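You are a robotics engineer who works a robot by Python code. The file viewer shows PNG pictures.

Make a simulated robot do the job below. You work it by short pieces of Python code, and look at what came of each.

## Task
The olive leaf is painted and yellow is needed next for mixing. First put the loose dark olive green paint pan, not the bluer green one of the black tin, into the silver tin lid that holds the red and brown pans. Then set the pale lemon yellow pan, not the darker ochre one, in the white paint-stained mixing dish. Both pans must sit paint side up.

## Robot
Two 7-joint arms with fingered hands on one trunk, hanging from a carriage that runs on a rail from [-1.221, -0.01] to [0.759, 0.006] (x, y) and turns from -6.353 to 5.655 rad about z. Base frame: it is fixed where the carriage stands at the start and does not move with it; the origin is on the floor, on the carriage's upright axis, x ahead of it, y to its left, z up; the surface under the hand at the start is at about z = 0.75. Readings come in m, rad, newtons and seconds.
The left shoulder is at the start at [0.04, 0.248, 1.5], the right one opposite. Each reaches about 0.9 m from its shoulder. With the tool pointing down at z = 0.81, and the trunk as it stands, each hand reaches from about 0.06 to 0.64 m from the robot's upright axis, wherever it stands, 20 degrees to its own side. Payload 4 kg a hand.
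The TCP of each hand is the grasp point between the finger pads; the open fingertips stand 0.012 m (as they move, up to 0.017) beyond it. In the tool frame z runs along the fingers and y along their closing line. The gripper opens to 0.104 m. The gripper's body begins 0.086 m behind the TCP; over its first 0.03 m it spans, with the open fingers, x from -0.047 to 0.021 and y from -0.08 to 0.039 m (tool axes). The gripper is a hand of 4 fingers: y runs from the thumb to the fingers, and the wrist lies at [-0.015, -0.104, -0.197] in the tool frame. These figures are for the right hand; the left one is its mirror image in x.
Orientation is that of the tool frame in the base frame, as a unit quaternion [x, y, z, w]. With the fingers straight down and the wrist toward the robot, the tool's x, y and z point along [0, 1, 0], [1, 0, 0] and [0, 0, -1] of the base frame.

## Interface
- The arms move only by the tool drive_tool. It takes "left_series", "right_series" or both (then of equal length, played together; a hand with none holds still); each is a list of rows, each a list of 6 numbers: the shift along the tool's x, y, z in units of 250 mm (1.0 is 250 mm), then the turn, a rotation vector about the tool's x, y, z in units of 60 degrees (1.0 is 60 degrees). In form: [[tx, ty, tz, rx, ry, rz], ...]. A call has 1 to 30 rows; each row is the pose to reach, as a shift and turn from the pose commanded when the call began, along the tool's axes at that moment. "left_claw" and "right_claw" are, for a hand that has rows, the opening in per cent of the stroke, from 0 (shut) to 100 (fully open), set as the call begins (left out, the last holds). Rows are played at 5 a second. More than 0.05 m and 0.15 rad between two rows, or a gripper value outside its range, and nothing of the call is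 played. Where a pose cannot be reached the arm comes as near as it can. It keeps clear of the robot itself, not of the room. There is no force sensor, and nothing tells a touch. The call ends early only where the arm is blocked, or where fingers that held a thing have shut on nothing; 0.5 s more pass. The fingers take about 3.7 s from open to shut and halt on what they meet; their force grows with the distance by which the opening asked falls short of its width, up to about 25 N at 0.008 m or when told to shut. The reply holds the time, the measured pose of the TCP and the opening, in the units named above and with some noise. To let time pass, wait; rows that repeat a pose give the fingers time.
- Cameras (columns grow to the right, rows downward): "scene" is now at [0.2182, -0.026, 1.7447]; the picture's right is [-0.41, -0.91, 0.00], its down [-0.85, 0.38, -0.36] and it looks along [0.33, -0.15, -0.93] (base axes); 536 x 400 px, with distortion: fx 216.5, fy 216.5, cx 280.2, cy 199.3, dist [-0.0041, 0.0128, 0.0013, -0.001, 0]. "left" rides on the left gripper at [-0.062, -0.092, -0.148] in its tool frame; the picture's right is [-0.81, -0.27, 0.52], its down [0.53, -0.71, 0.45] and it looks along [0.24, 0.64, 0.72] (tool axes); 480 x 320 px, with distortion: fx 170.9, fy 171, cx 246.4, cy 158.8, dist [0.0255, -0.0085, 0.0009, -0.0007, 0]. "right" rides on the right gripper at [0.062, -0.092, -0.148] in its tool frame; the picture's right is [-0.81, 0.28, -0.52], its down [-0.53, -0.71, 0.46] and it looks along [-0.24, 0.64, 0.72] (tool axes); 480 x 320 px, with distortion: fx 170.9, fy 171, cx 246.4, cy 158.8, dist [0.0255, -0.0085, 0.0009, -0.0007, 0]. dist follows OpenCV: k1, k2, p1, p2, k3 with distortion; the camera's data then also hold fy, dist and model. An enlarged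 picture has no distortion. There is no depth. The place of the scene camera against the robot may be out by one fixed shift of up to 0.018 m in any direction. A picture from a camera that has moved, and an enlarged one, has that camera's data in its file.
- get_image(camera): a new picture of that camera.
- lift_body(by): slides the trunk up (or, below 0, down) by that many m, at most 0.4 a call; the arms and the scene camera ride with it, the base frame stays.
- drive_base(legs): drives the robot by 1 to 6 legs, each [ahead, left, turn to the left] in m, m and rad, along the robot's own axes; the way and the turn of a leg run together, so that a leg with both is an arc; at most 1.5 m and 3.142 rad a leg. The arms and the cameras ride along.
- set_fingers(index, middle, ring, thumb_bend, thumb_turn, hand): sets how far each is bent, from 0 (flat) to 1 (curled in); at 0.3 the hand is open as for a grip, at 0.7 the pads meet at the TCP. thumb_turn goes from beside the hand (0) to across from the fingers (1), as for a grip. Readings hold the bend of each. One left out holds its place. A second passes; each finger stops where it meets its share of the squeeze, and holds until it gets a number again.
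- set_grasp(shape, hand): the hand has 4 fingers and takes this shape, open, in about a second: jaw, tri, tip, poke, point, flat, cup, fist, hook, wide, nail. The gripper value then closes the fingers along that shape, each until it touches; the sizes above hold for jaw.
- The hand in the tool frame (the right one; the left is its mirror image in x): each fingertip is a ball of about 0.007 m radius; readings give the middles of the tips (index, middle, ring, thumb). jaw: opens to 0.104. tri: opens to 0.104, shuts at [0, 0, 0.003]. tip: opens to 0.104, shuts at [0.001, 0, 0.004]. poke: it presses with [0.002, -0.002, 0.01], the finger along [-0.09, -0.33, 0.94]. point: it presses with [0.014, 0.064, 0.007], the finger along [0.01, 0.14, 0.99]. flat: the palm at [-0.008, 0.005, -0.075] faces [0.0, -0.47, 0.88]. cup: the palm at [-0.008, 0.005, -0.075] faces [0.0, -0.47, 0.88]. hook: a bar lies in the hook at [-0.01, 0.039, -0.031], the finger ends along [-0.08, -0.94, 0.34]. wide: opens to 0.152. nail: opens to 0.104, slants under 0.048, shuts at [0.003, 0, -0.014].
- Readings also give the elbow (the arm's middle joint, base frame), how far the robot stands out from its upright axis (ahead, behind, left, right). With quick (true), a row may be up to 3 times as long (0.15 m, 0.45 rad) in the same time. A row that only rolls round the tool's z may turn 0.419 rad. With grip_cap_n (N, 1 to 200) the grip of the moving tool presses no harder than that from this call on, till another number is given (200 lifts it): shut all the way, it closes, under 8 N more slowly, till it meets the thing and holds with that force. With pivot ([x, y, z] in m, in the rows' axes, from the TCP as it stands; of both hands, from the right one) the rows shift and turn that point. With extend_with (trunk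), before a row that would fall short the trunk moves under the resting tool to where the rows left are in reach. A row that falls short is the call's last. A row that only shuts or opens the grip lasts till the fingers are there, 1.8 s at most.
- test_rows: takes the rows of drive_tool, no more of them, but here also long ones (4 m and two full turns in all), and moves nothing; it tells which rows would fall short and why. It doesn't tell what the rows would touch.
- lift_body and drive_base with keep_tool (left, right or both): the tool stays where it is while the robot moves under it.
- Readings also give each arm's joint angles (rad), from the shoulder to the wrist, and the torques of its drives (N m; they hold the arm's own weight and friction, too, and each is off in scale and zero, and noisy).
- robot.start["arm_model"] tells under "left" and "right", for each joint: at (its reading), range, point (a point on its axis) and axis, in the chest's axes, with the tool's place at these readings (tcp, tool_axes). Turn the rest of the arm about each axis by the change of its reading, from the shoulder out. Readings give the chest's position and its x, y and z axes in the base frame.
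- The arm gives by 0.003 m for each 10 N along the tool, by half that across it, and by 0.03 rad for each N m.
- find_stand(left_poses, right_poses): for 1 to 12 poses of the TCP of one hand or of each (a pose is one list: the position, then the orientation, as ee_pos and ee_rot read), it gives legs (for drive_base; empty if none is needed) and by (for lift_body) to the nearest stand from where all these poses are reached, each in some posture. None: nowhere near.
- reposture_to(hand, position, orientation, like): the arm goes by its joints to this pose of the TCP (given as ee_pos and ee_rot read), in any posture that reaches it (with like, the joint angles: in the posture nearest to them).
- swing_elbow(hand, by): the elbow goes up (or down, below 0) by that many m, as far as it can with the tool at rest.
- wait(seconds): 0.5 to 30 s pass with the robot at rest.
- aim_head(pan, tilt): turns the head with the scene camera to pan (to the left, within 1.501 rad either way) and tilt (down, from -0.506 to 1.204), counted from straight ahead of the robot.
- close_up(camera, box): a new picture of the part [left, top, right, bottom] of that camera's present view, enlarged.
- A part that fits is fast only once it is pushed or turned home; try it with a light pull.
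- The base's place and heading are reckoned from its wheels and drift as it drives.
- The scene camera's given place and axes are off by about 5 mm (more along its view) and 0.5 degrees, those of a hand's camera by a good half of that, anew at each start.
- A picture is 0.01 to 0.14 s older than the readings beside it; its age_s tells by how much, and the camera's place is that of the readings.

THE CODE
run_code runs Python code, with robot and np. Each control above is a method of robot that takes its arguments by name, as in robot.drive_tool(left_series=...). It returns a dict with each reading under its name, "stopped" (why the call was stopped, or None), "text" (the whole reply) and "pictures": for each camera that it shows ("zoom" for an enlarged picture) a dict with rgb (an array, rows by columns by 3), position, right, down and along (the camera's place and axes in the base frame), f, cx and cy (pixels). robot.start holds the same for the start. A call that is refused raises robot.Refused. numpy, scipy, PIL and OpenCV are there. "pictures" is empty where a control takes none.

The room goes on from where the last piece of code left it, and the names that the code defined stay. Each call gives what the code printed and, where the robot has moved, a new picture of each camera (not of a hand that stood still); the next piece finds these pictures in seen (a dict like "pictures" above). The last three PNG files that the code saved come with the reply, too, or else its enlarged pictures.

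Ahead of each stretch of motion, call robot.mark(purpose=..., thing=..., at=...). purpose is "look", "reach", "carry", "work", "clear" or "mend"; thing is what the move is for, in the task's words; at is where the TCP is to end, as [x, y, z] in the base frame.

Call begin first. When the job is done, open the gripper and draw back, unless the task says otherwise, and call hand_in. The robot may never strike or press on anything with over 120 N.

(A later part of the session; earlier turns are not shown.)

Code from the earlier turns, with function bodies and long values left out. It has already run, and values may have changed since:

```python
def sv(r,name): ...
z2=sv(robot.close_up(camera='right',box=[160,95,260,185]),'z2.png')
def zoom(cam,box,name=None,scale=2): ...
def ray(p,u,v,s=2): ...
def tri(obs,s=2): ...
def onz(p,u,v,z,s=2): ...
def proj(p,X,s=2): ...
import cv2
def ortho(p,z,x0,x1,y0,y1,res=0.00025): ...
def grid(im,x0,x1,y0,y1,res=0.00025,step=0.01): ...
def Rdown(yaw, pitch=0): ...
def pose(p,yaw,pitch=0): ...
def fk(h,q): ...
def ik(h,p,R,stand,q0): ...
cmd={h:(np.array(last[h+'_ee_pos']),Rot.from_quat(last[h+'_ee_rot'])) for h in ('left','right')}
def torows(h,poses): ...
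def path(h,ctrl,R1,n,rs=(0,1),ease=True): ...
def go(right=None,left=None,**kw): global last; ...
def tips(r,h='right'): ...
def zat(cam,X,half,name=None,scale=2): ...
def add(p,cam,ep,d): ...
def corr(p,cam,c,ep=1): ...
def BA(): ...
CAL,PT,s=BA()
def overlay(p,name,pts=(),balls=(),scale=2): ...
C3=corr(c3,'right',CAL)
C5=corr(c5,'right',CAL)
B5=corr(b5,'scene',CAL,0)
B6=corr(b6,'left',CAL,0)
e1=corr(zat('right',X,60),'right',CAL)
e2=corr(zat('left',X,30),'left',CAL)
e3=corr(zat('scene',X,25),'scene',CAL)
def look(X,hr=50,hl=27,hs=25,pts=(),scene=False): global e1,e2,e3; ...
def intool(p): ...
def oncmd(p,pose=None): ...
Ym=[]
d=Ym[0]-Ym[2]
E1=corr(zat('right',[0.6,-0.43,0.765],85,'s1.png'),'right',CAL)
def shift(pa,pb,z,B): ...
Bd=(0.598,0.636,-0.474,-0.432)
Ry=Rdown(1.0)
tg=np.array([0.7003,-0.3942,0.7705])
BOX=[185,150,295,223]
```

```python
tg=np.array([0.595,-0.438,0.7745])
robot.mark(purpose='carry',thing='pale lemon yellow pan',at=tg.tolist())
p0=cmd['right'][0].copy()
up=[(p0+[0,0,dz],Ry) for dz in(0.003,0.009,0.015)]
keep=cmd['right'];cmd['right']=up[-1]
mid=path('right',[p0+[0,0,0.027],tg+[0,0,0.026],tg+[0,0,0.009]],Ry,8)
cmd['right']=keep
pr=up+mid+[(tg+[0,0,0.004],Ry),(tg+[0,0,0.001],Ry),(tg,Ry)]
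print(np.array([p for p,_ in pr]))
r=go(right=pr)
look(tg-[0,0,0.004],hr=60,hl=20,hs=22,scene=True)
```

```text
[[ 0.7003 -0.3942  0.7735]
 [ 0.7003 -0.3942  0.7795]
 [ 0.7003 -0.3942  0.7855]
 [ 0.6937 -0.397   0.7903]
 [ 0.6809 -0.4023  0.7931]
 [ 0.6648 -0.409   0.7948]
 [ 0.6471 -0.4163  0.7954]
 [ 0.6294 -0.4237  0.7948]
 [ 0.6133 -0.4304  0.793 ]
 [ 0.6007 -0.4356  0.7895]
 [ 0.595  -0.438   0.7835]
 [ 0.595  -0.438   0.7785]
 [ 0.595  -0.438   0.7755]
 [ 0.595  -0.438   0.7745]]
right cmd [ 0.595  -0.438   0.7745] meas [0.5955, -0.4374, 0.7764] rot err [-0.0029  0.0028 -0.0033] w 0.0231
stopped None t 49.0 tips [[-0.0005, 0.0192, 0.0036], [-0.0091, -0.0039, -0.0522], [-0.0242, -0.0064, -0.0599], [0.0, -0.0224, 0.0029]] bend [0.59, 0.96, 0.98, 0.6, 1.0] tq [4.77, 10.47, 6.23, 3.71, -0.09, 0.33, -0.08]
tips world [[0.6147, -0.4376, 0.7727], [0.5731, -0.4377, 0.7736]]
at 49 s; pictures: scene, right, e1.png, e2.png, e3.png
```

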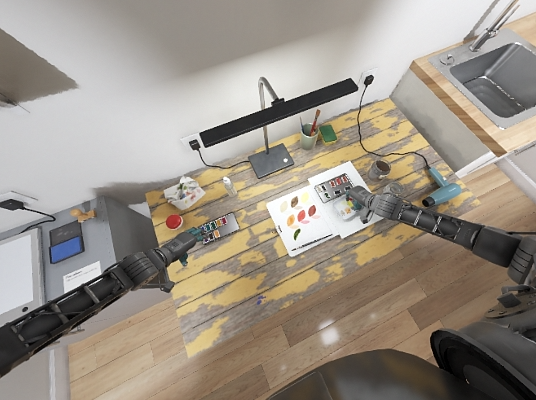

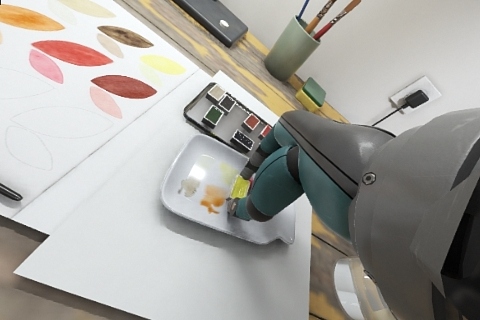

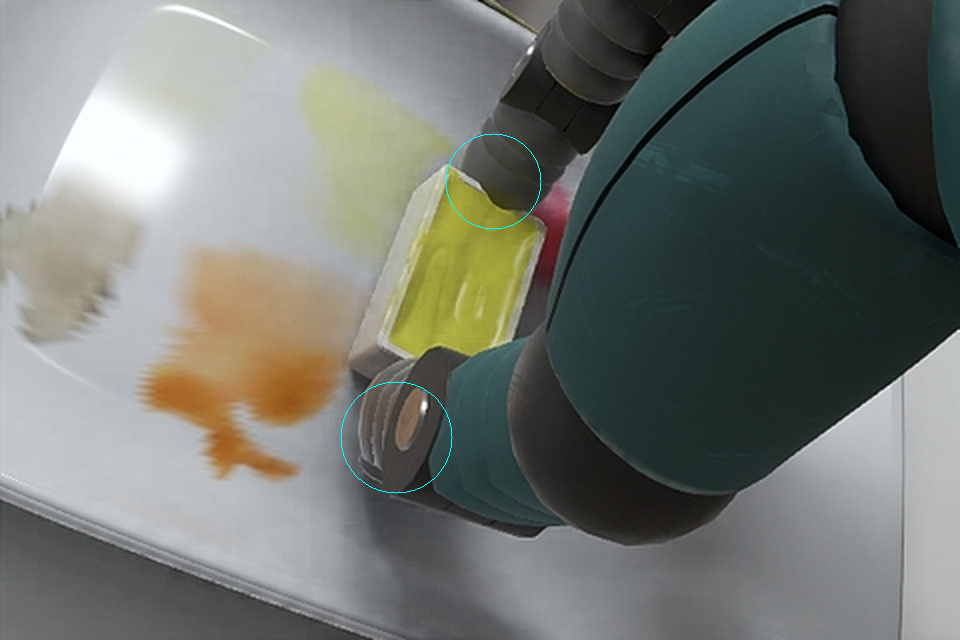

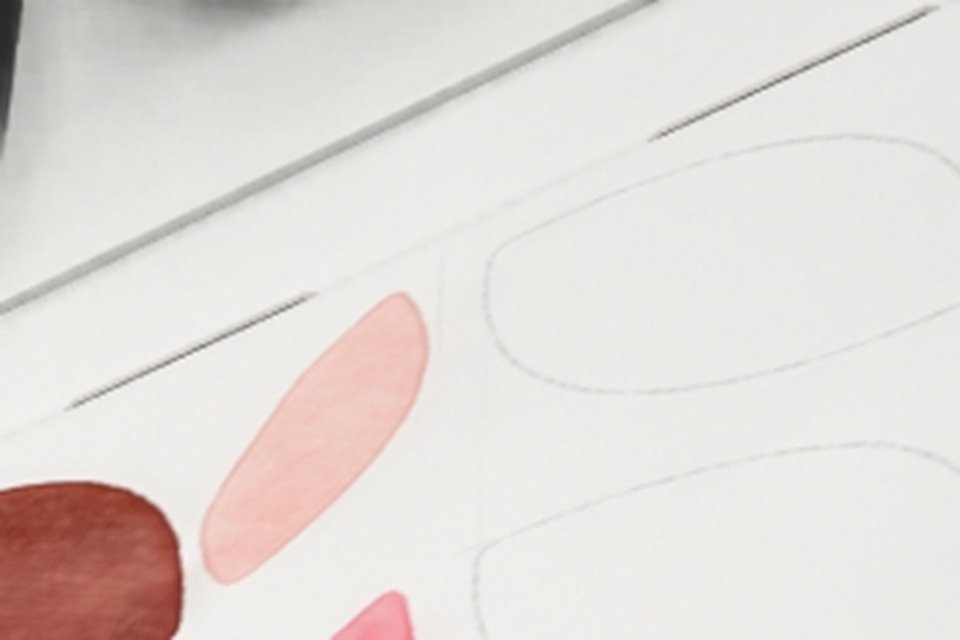

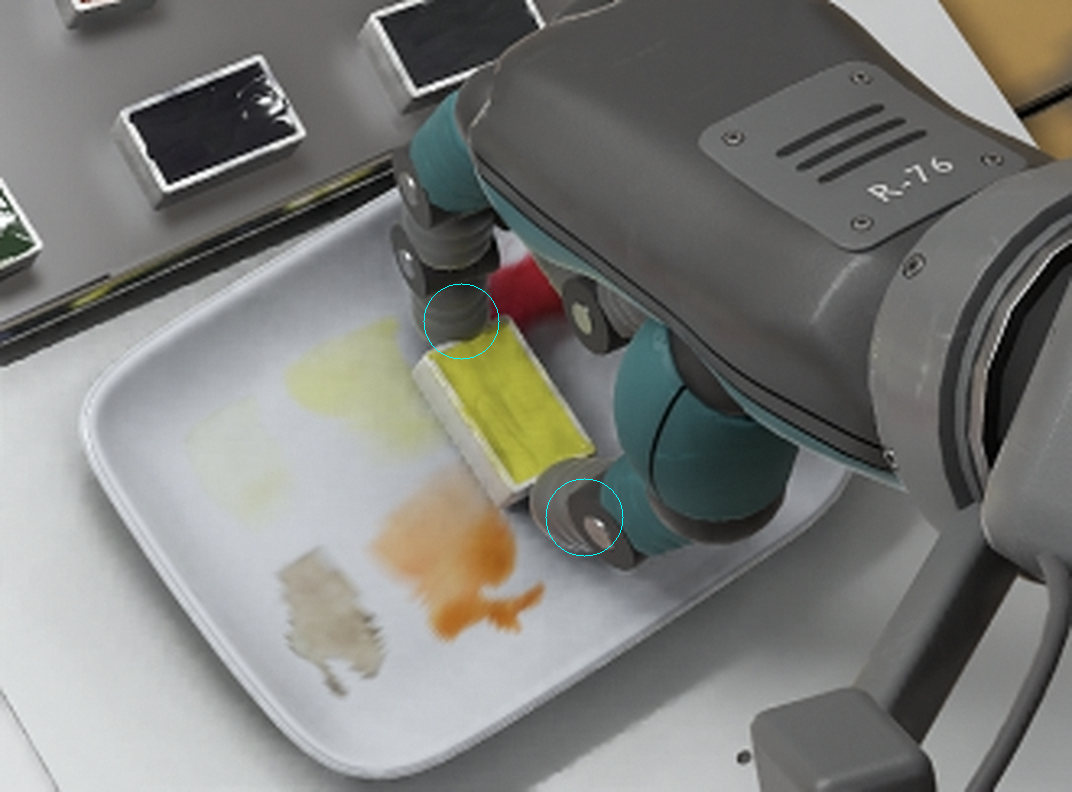

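```python
end=np.array([0.555,-0.46,0.90])
robot.mark(purpose='clear',thing='pale lemon yellow pan',at=end.tolist())
r=go(right=[cmd['right']],right_claw=36)
p0=cmd['right'][0].copy()
r=go(right=[(p0+[0,0,dz],Ry) for dz in(0.005,0.014,0.026)])
pr=path('right',[p0+[0,0,0.08],end],Ry,9)
t=robot.test_rows(right_series=torows('right',pr))['text'];print(t)
if t.startswith('every row'): r=go(right=pr,right_claw=100)
F1=zat('scene',[0.64,-0.42,0.765],36,'fin1.png');F2=zat('right',[0.64,-0.42,0.765],100,'fin2.png');F3=zoom('scene',[140,70,480,320],'fin3.png')
```

```text
right cmd [ 0.595  -0.438   0.7745] meas [0.5959, -0.4381, 0.7744] rot err [-0.0015  0.0042 -0.0033] w 0.0392
stopped None t 50.4 tips [[-0.0002, 0.0276, 0.0041], [-0.0088, -0.0039, -0.0483], [-0.0242, -0.0068, -0.0564], [0.0004, -0.0269, 0.002]] bend [0.54, 0.93, 0.95, 0.56, 1.0] tq [6.86, 11.71, 6.33, 3.06, 0.01, 0.54, -0.14]
tips world [[0.6235, -0.4379, 0.7702], [0.569, -0.4381, 0.7725]]
right cmd [ 0.595  -0.438   0.8005] meas [0.5951, -0.4372, 0.7987] rot err [-0.0015  0.0042 -0.0033] w 0.0378
stopped None t 51.5 tips [[-0.0002, 0.0264, 0.0041], [-0.0088, -0.0039, -0.0483], [-0.0246, -0.007, -0.0549], [0.0004, -0.0269, 0.002]] bend [0.55, 0.93, 0.95, 0.56, 1.0] tq [6.11, 11.54, 6.53, 3.0, -0.04, 0.49, -0.15]
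tips world [[0.6215, -0.437, 0.7945], [0.5682, -0.4372, 0.7968]]
every row is in reach
right fingertips at the last pose, as now bent (base frame): [[0.582, -0.459, 0.896], [0.552, -0.468, 0.948], [0.55, -0.484, 0.955], [0.529, -0.46, 0.897]]
right cmd [ 0.555 -0.46   0.9  ] meas [0.5576, -0.459, 0.9004] rot err [-0.0029  0.0028 -0.0019] w 0.0984
stopped None t 53.8 tips [[0.0, 0.0585, 0.0019], [-0.0088, -0.0039, -0.0483], [-0.0246, -0.007, -0.0549], [0.0, -0.0588, 0.0008]] bend [0.3, 0.93, 0.95, 0.34, 0.98] tq [4.91, 6.87, 6.26, 1.77, -0.26, 0.31, -0.06]
tips world [[0.6161, -0.4581, 0.8983], [0.4988, -0.4599, 0.8998]]
{'position': array([ 0.4321, -0.0262,  1.6452]), 'right': array([-0.415 , -0.9098, -0.0001]), 'down': array([-0.848 ,  0.3868, -0.3624]), 'along': array([ 0.3297, -0.1503, -0.932 ]), 'f': 342.3, 'cx': 220.9, 'cy': 205.0, 'age_s': 0.039, 'rgb': (396, 536, 3)}
at 54 s; pictures: scene, right, fin1.png, fin2.png, fin3.png
```

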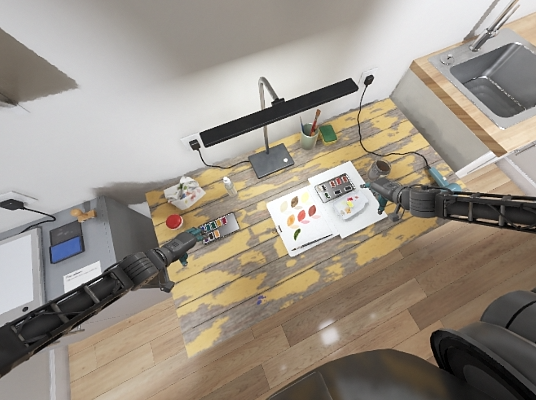

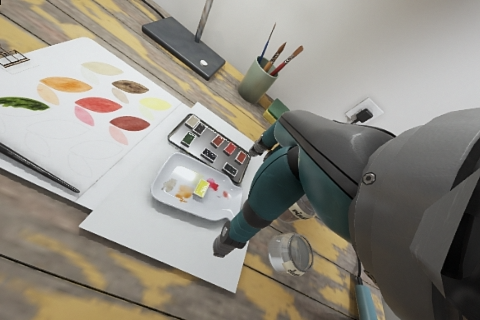

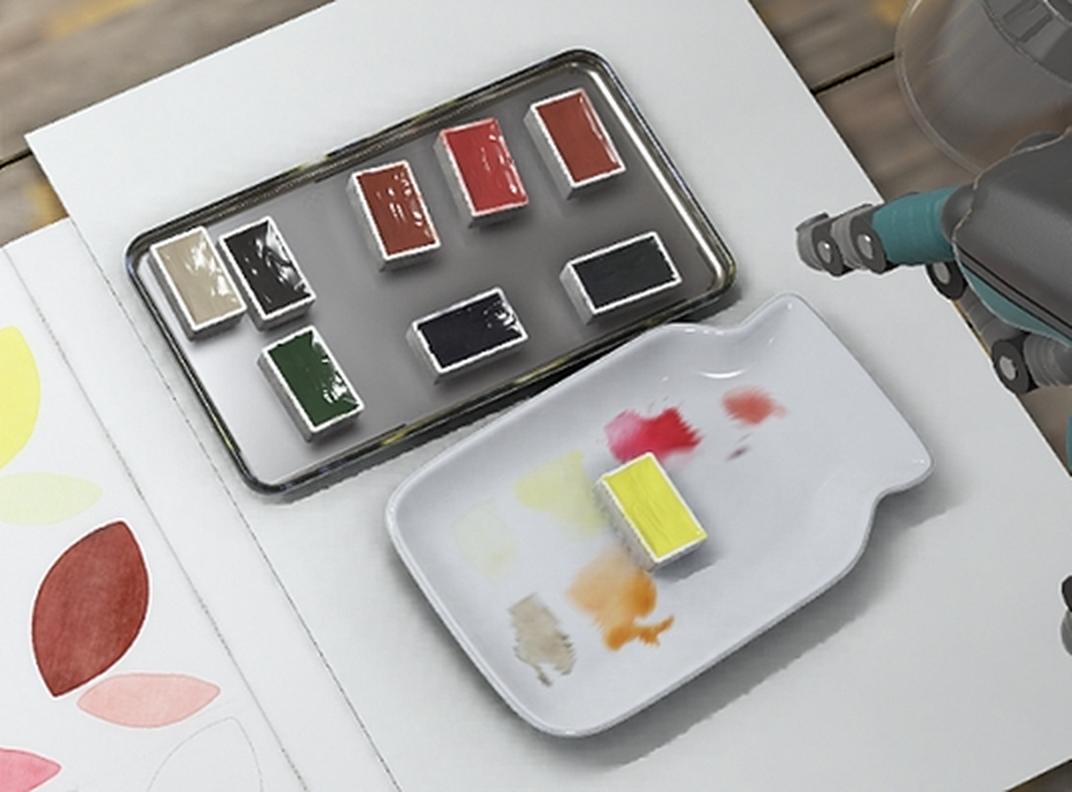

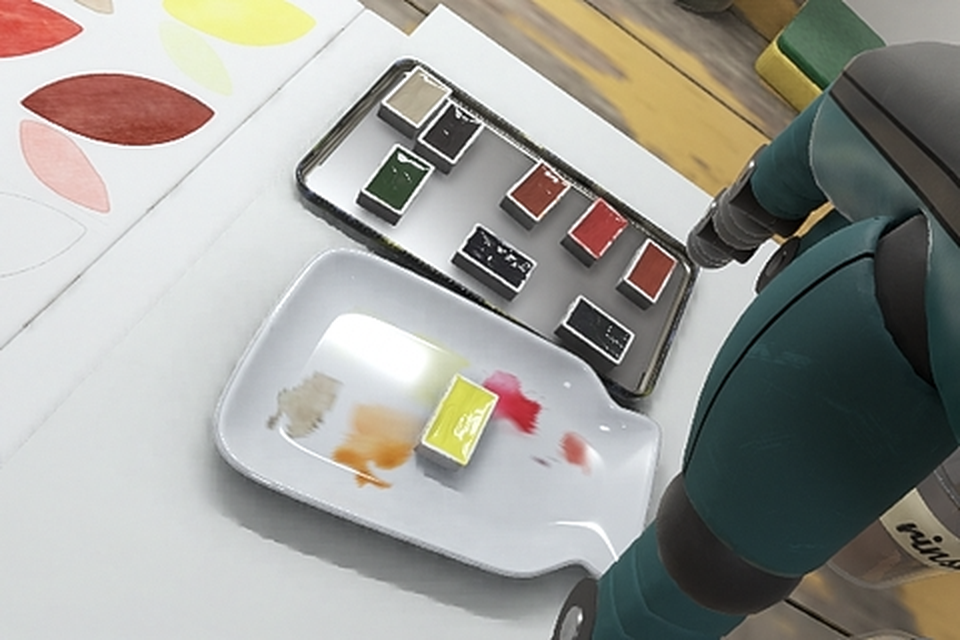

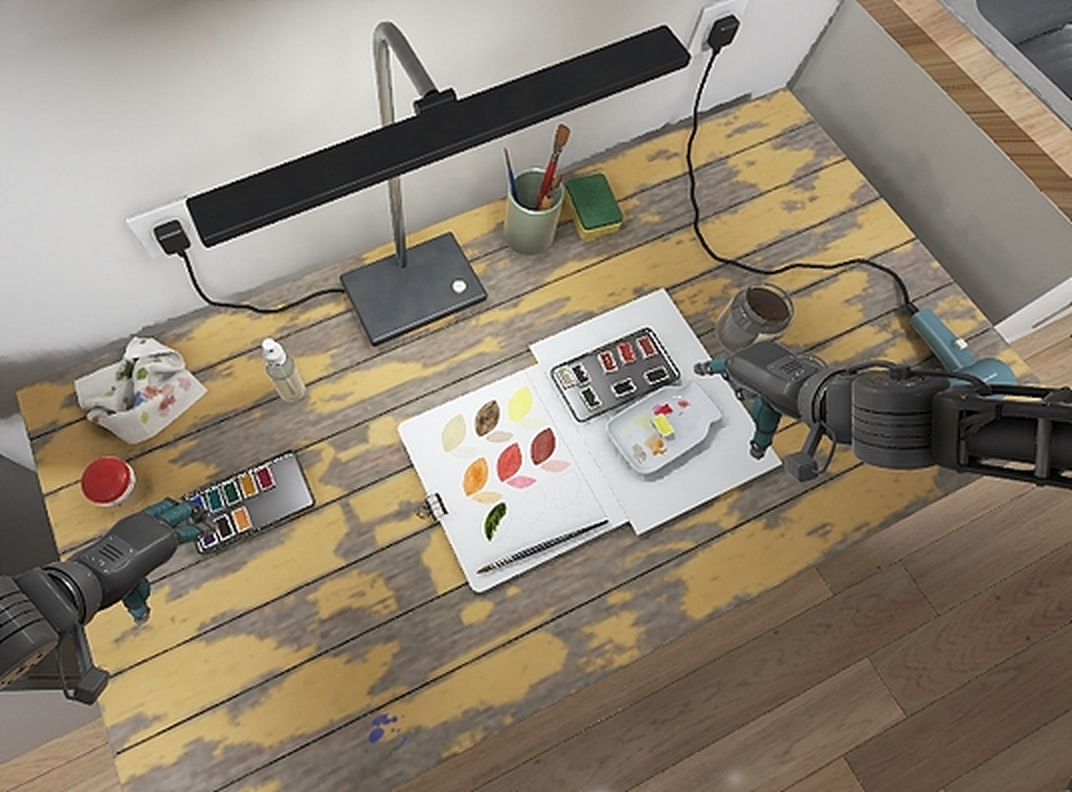

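Request:
hand_in()

```text
Handed in.
```

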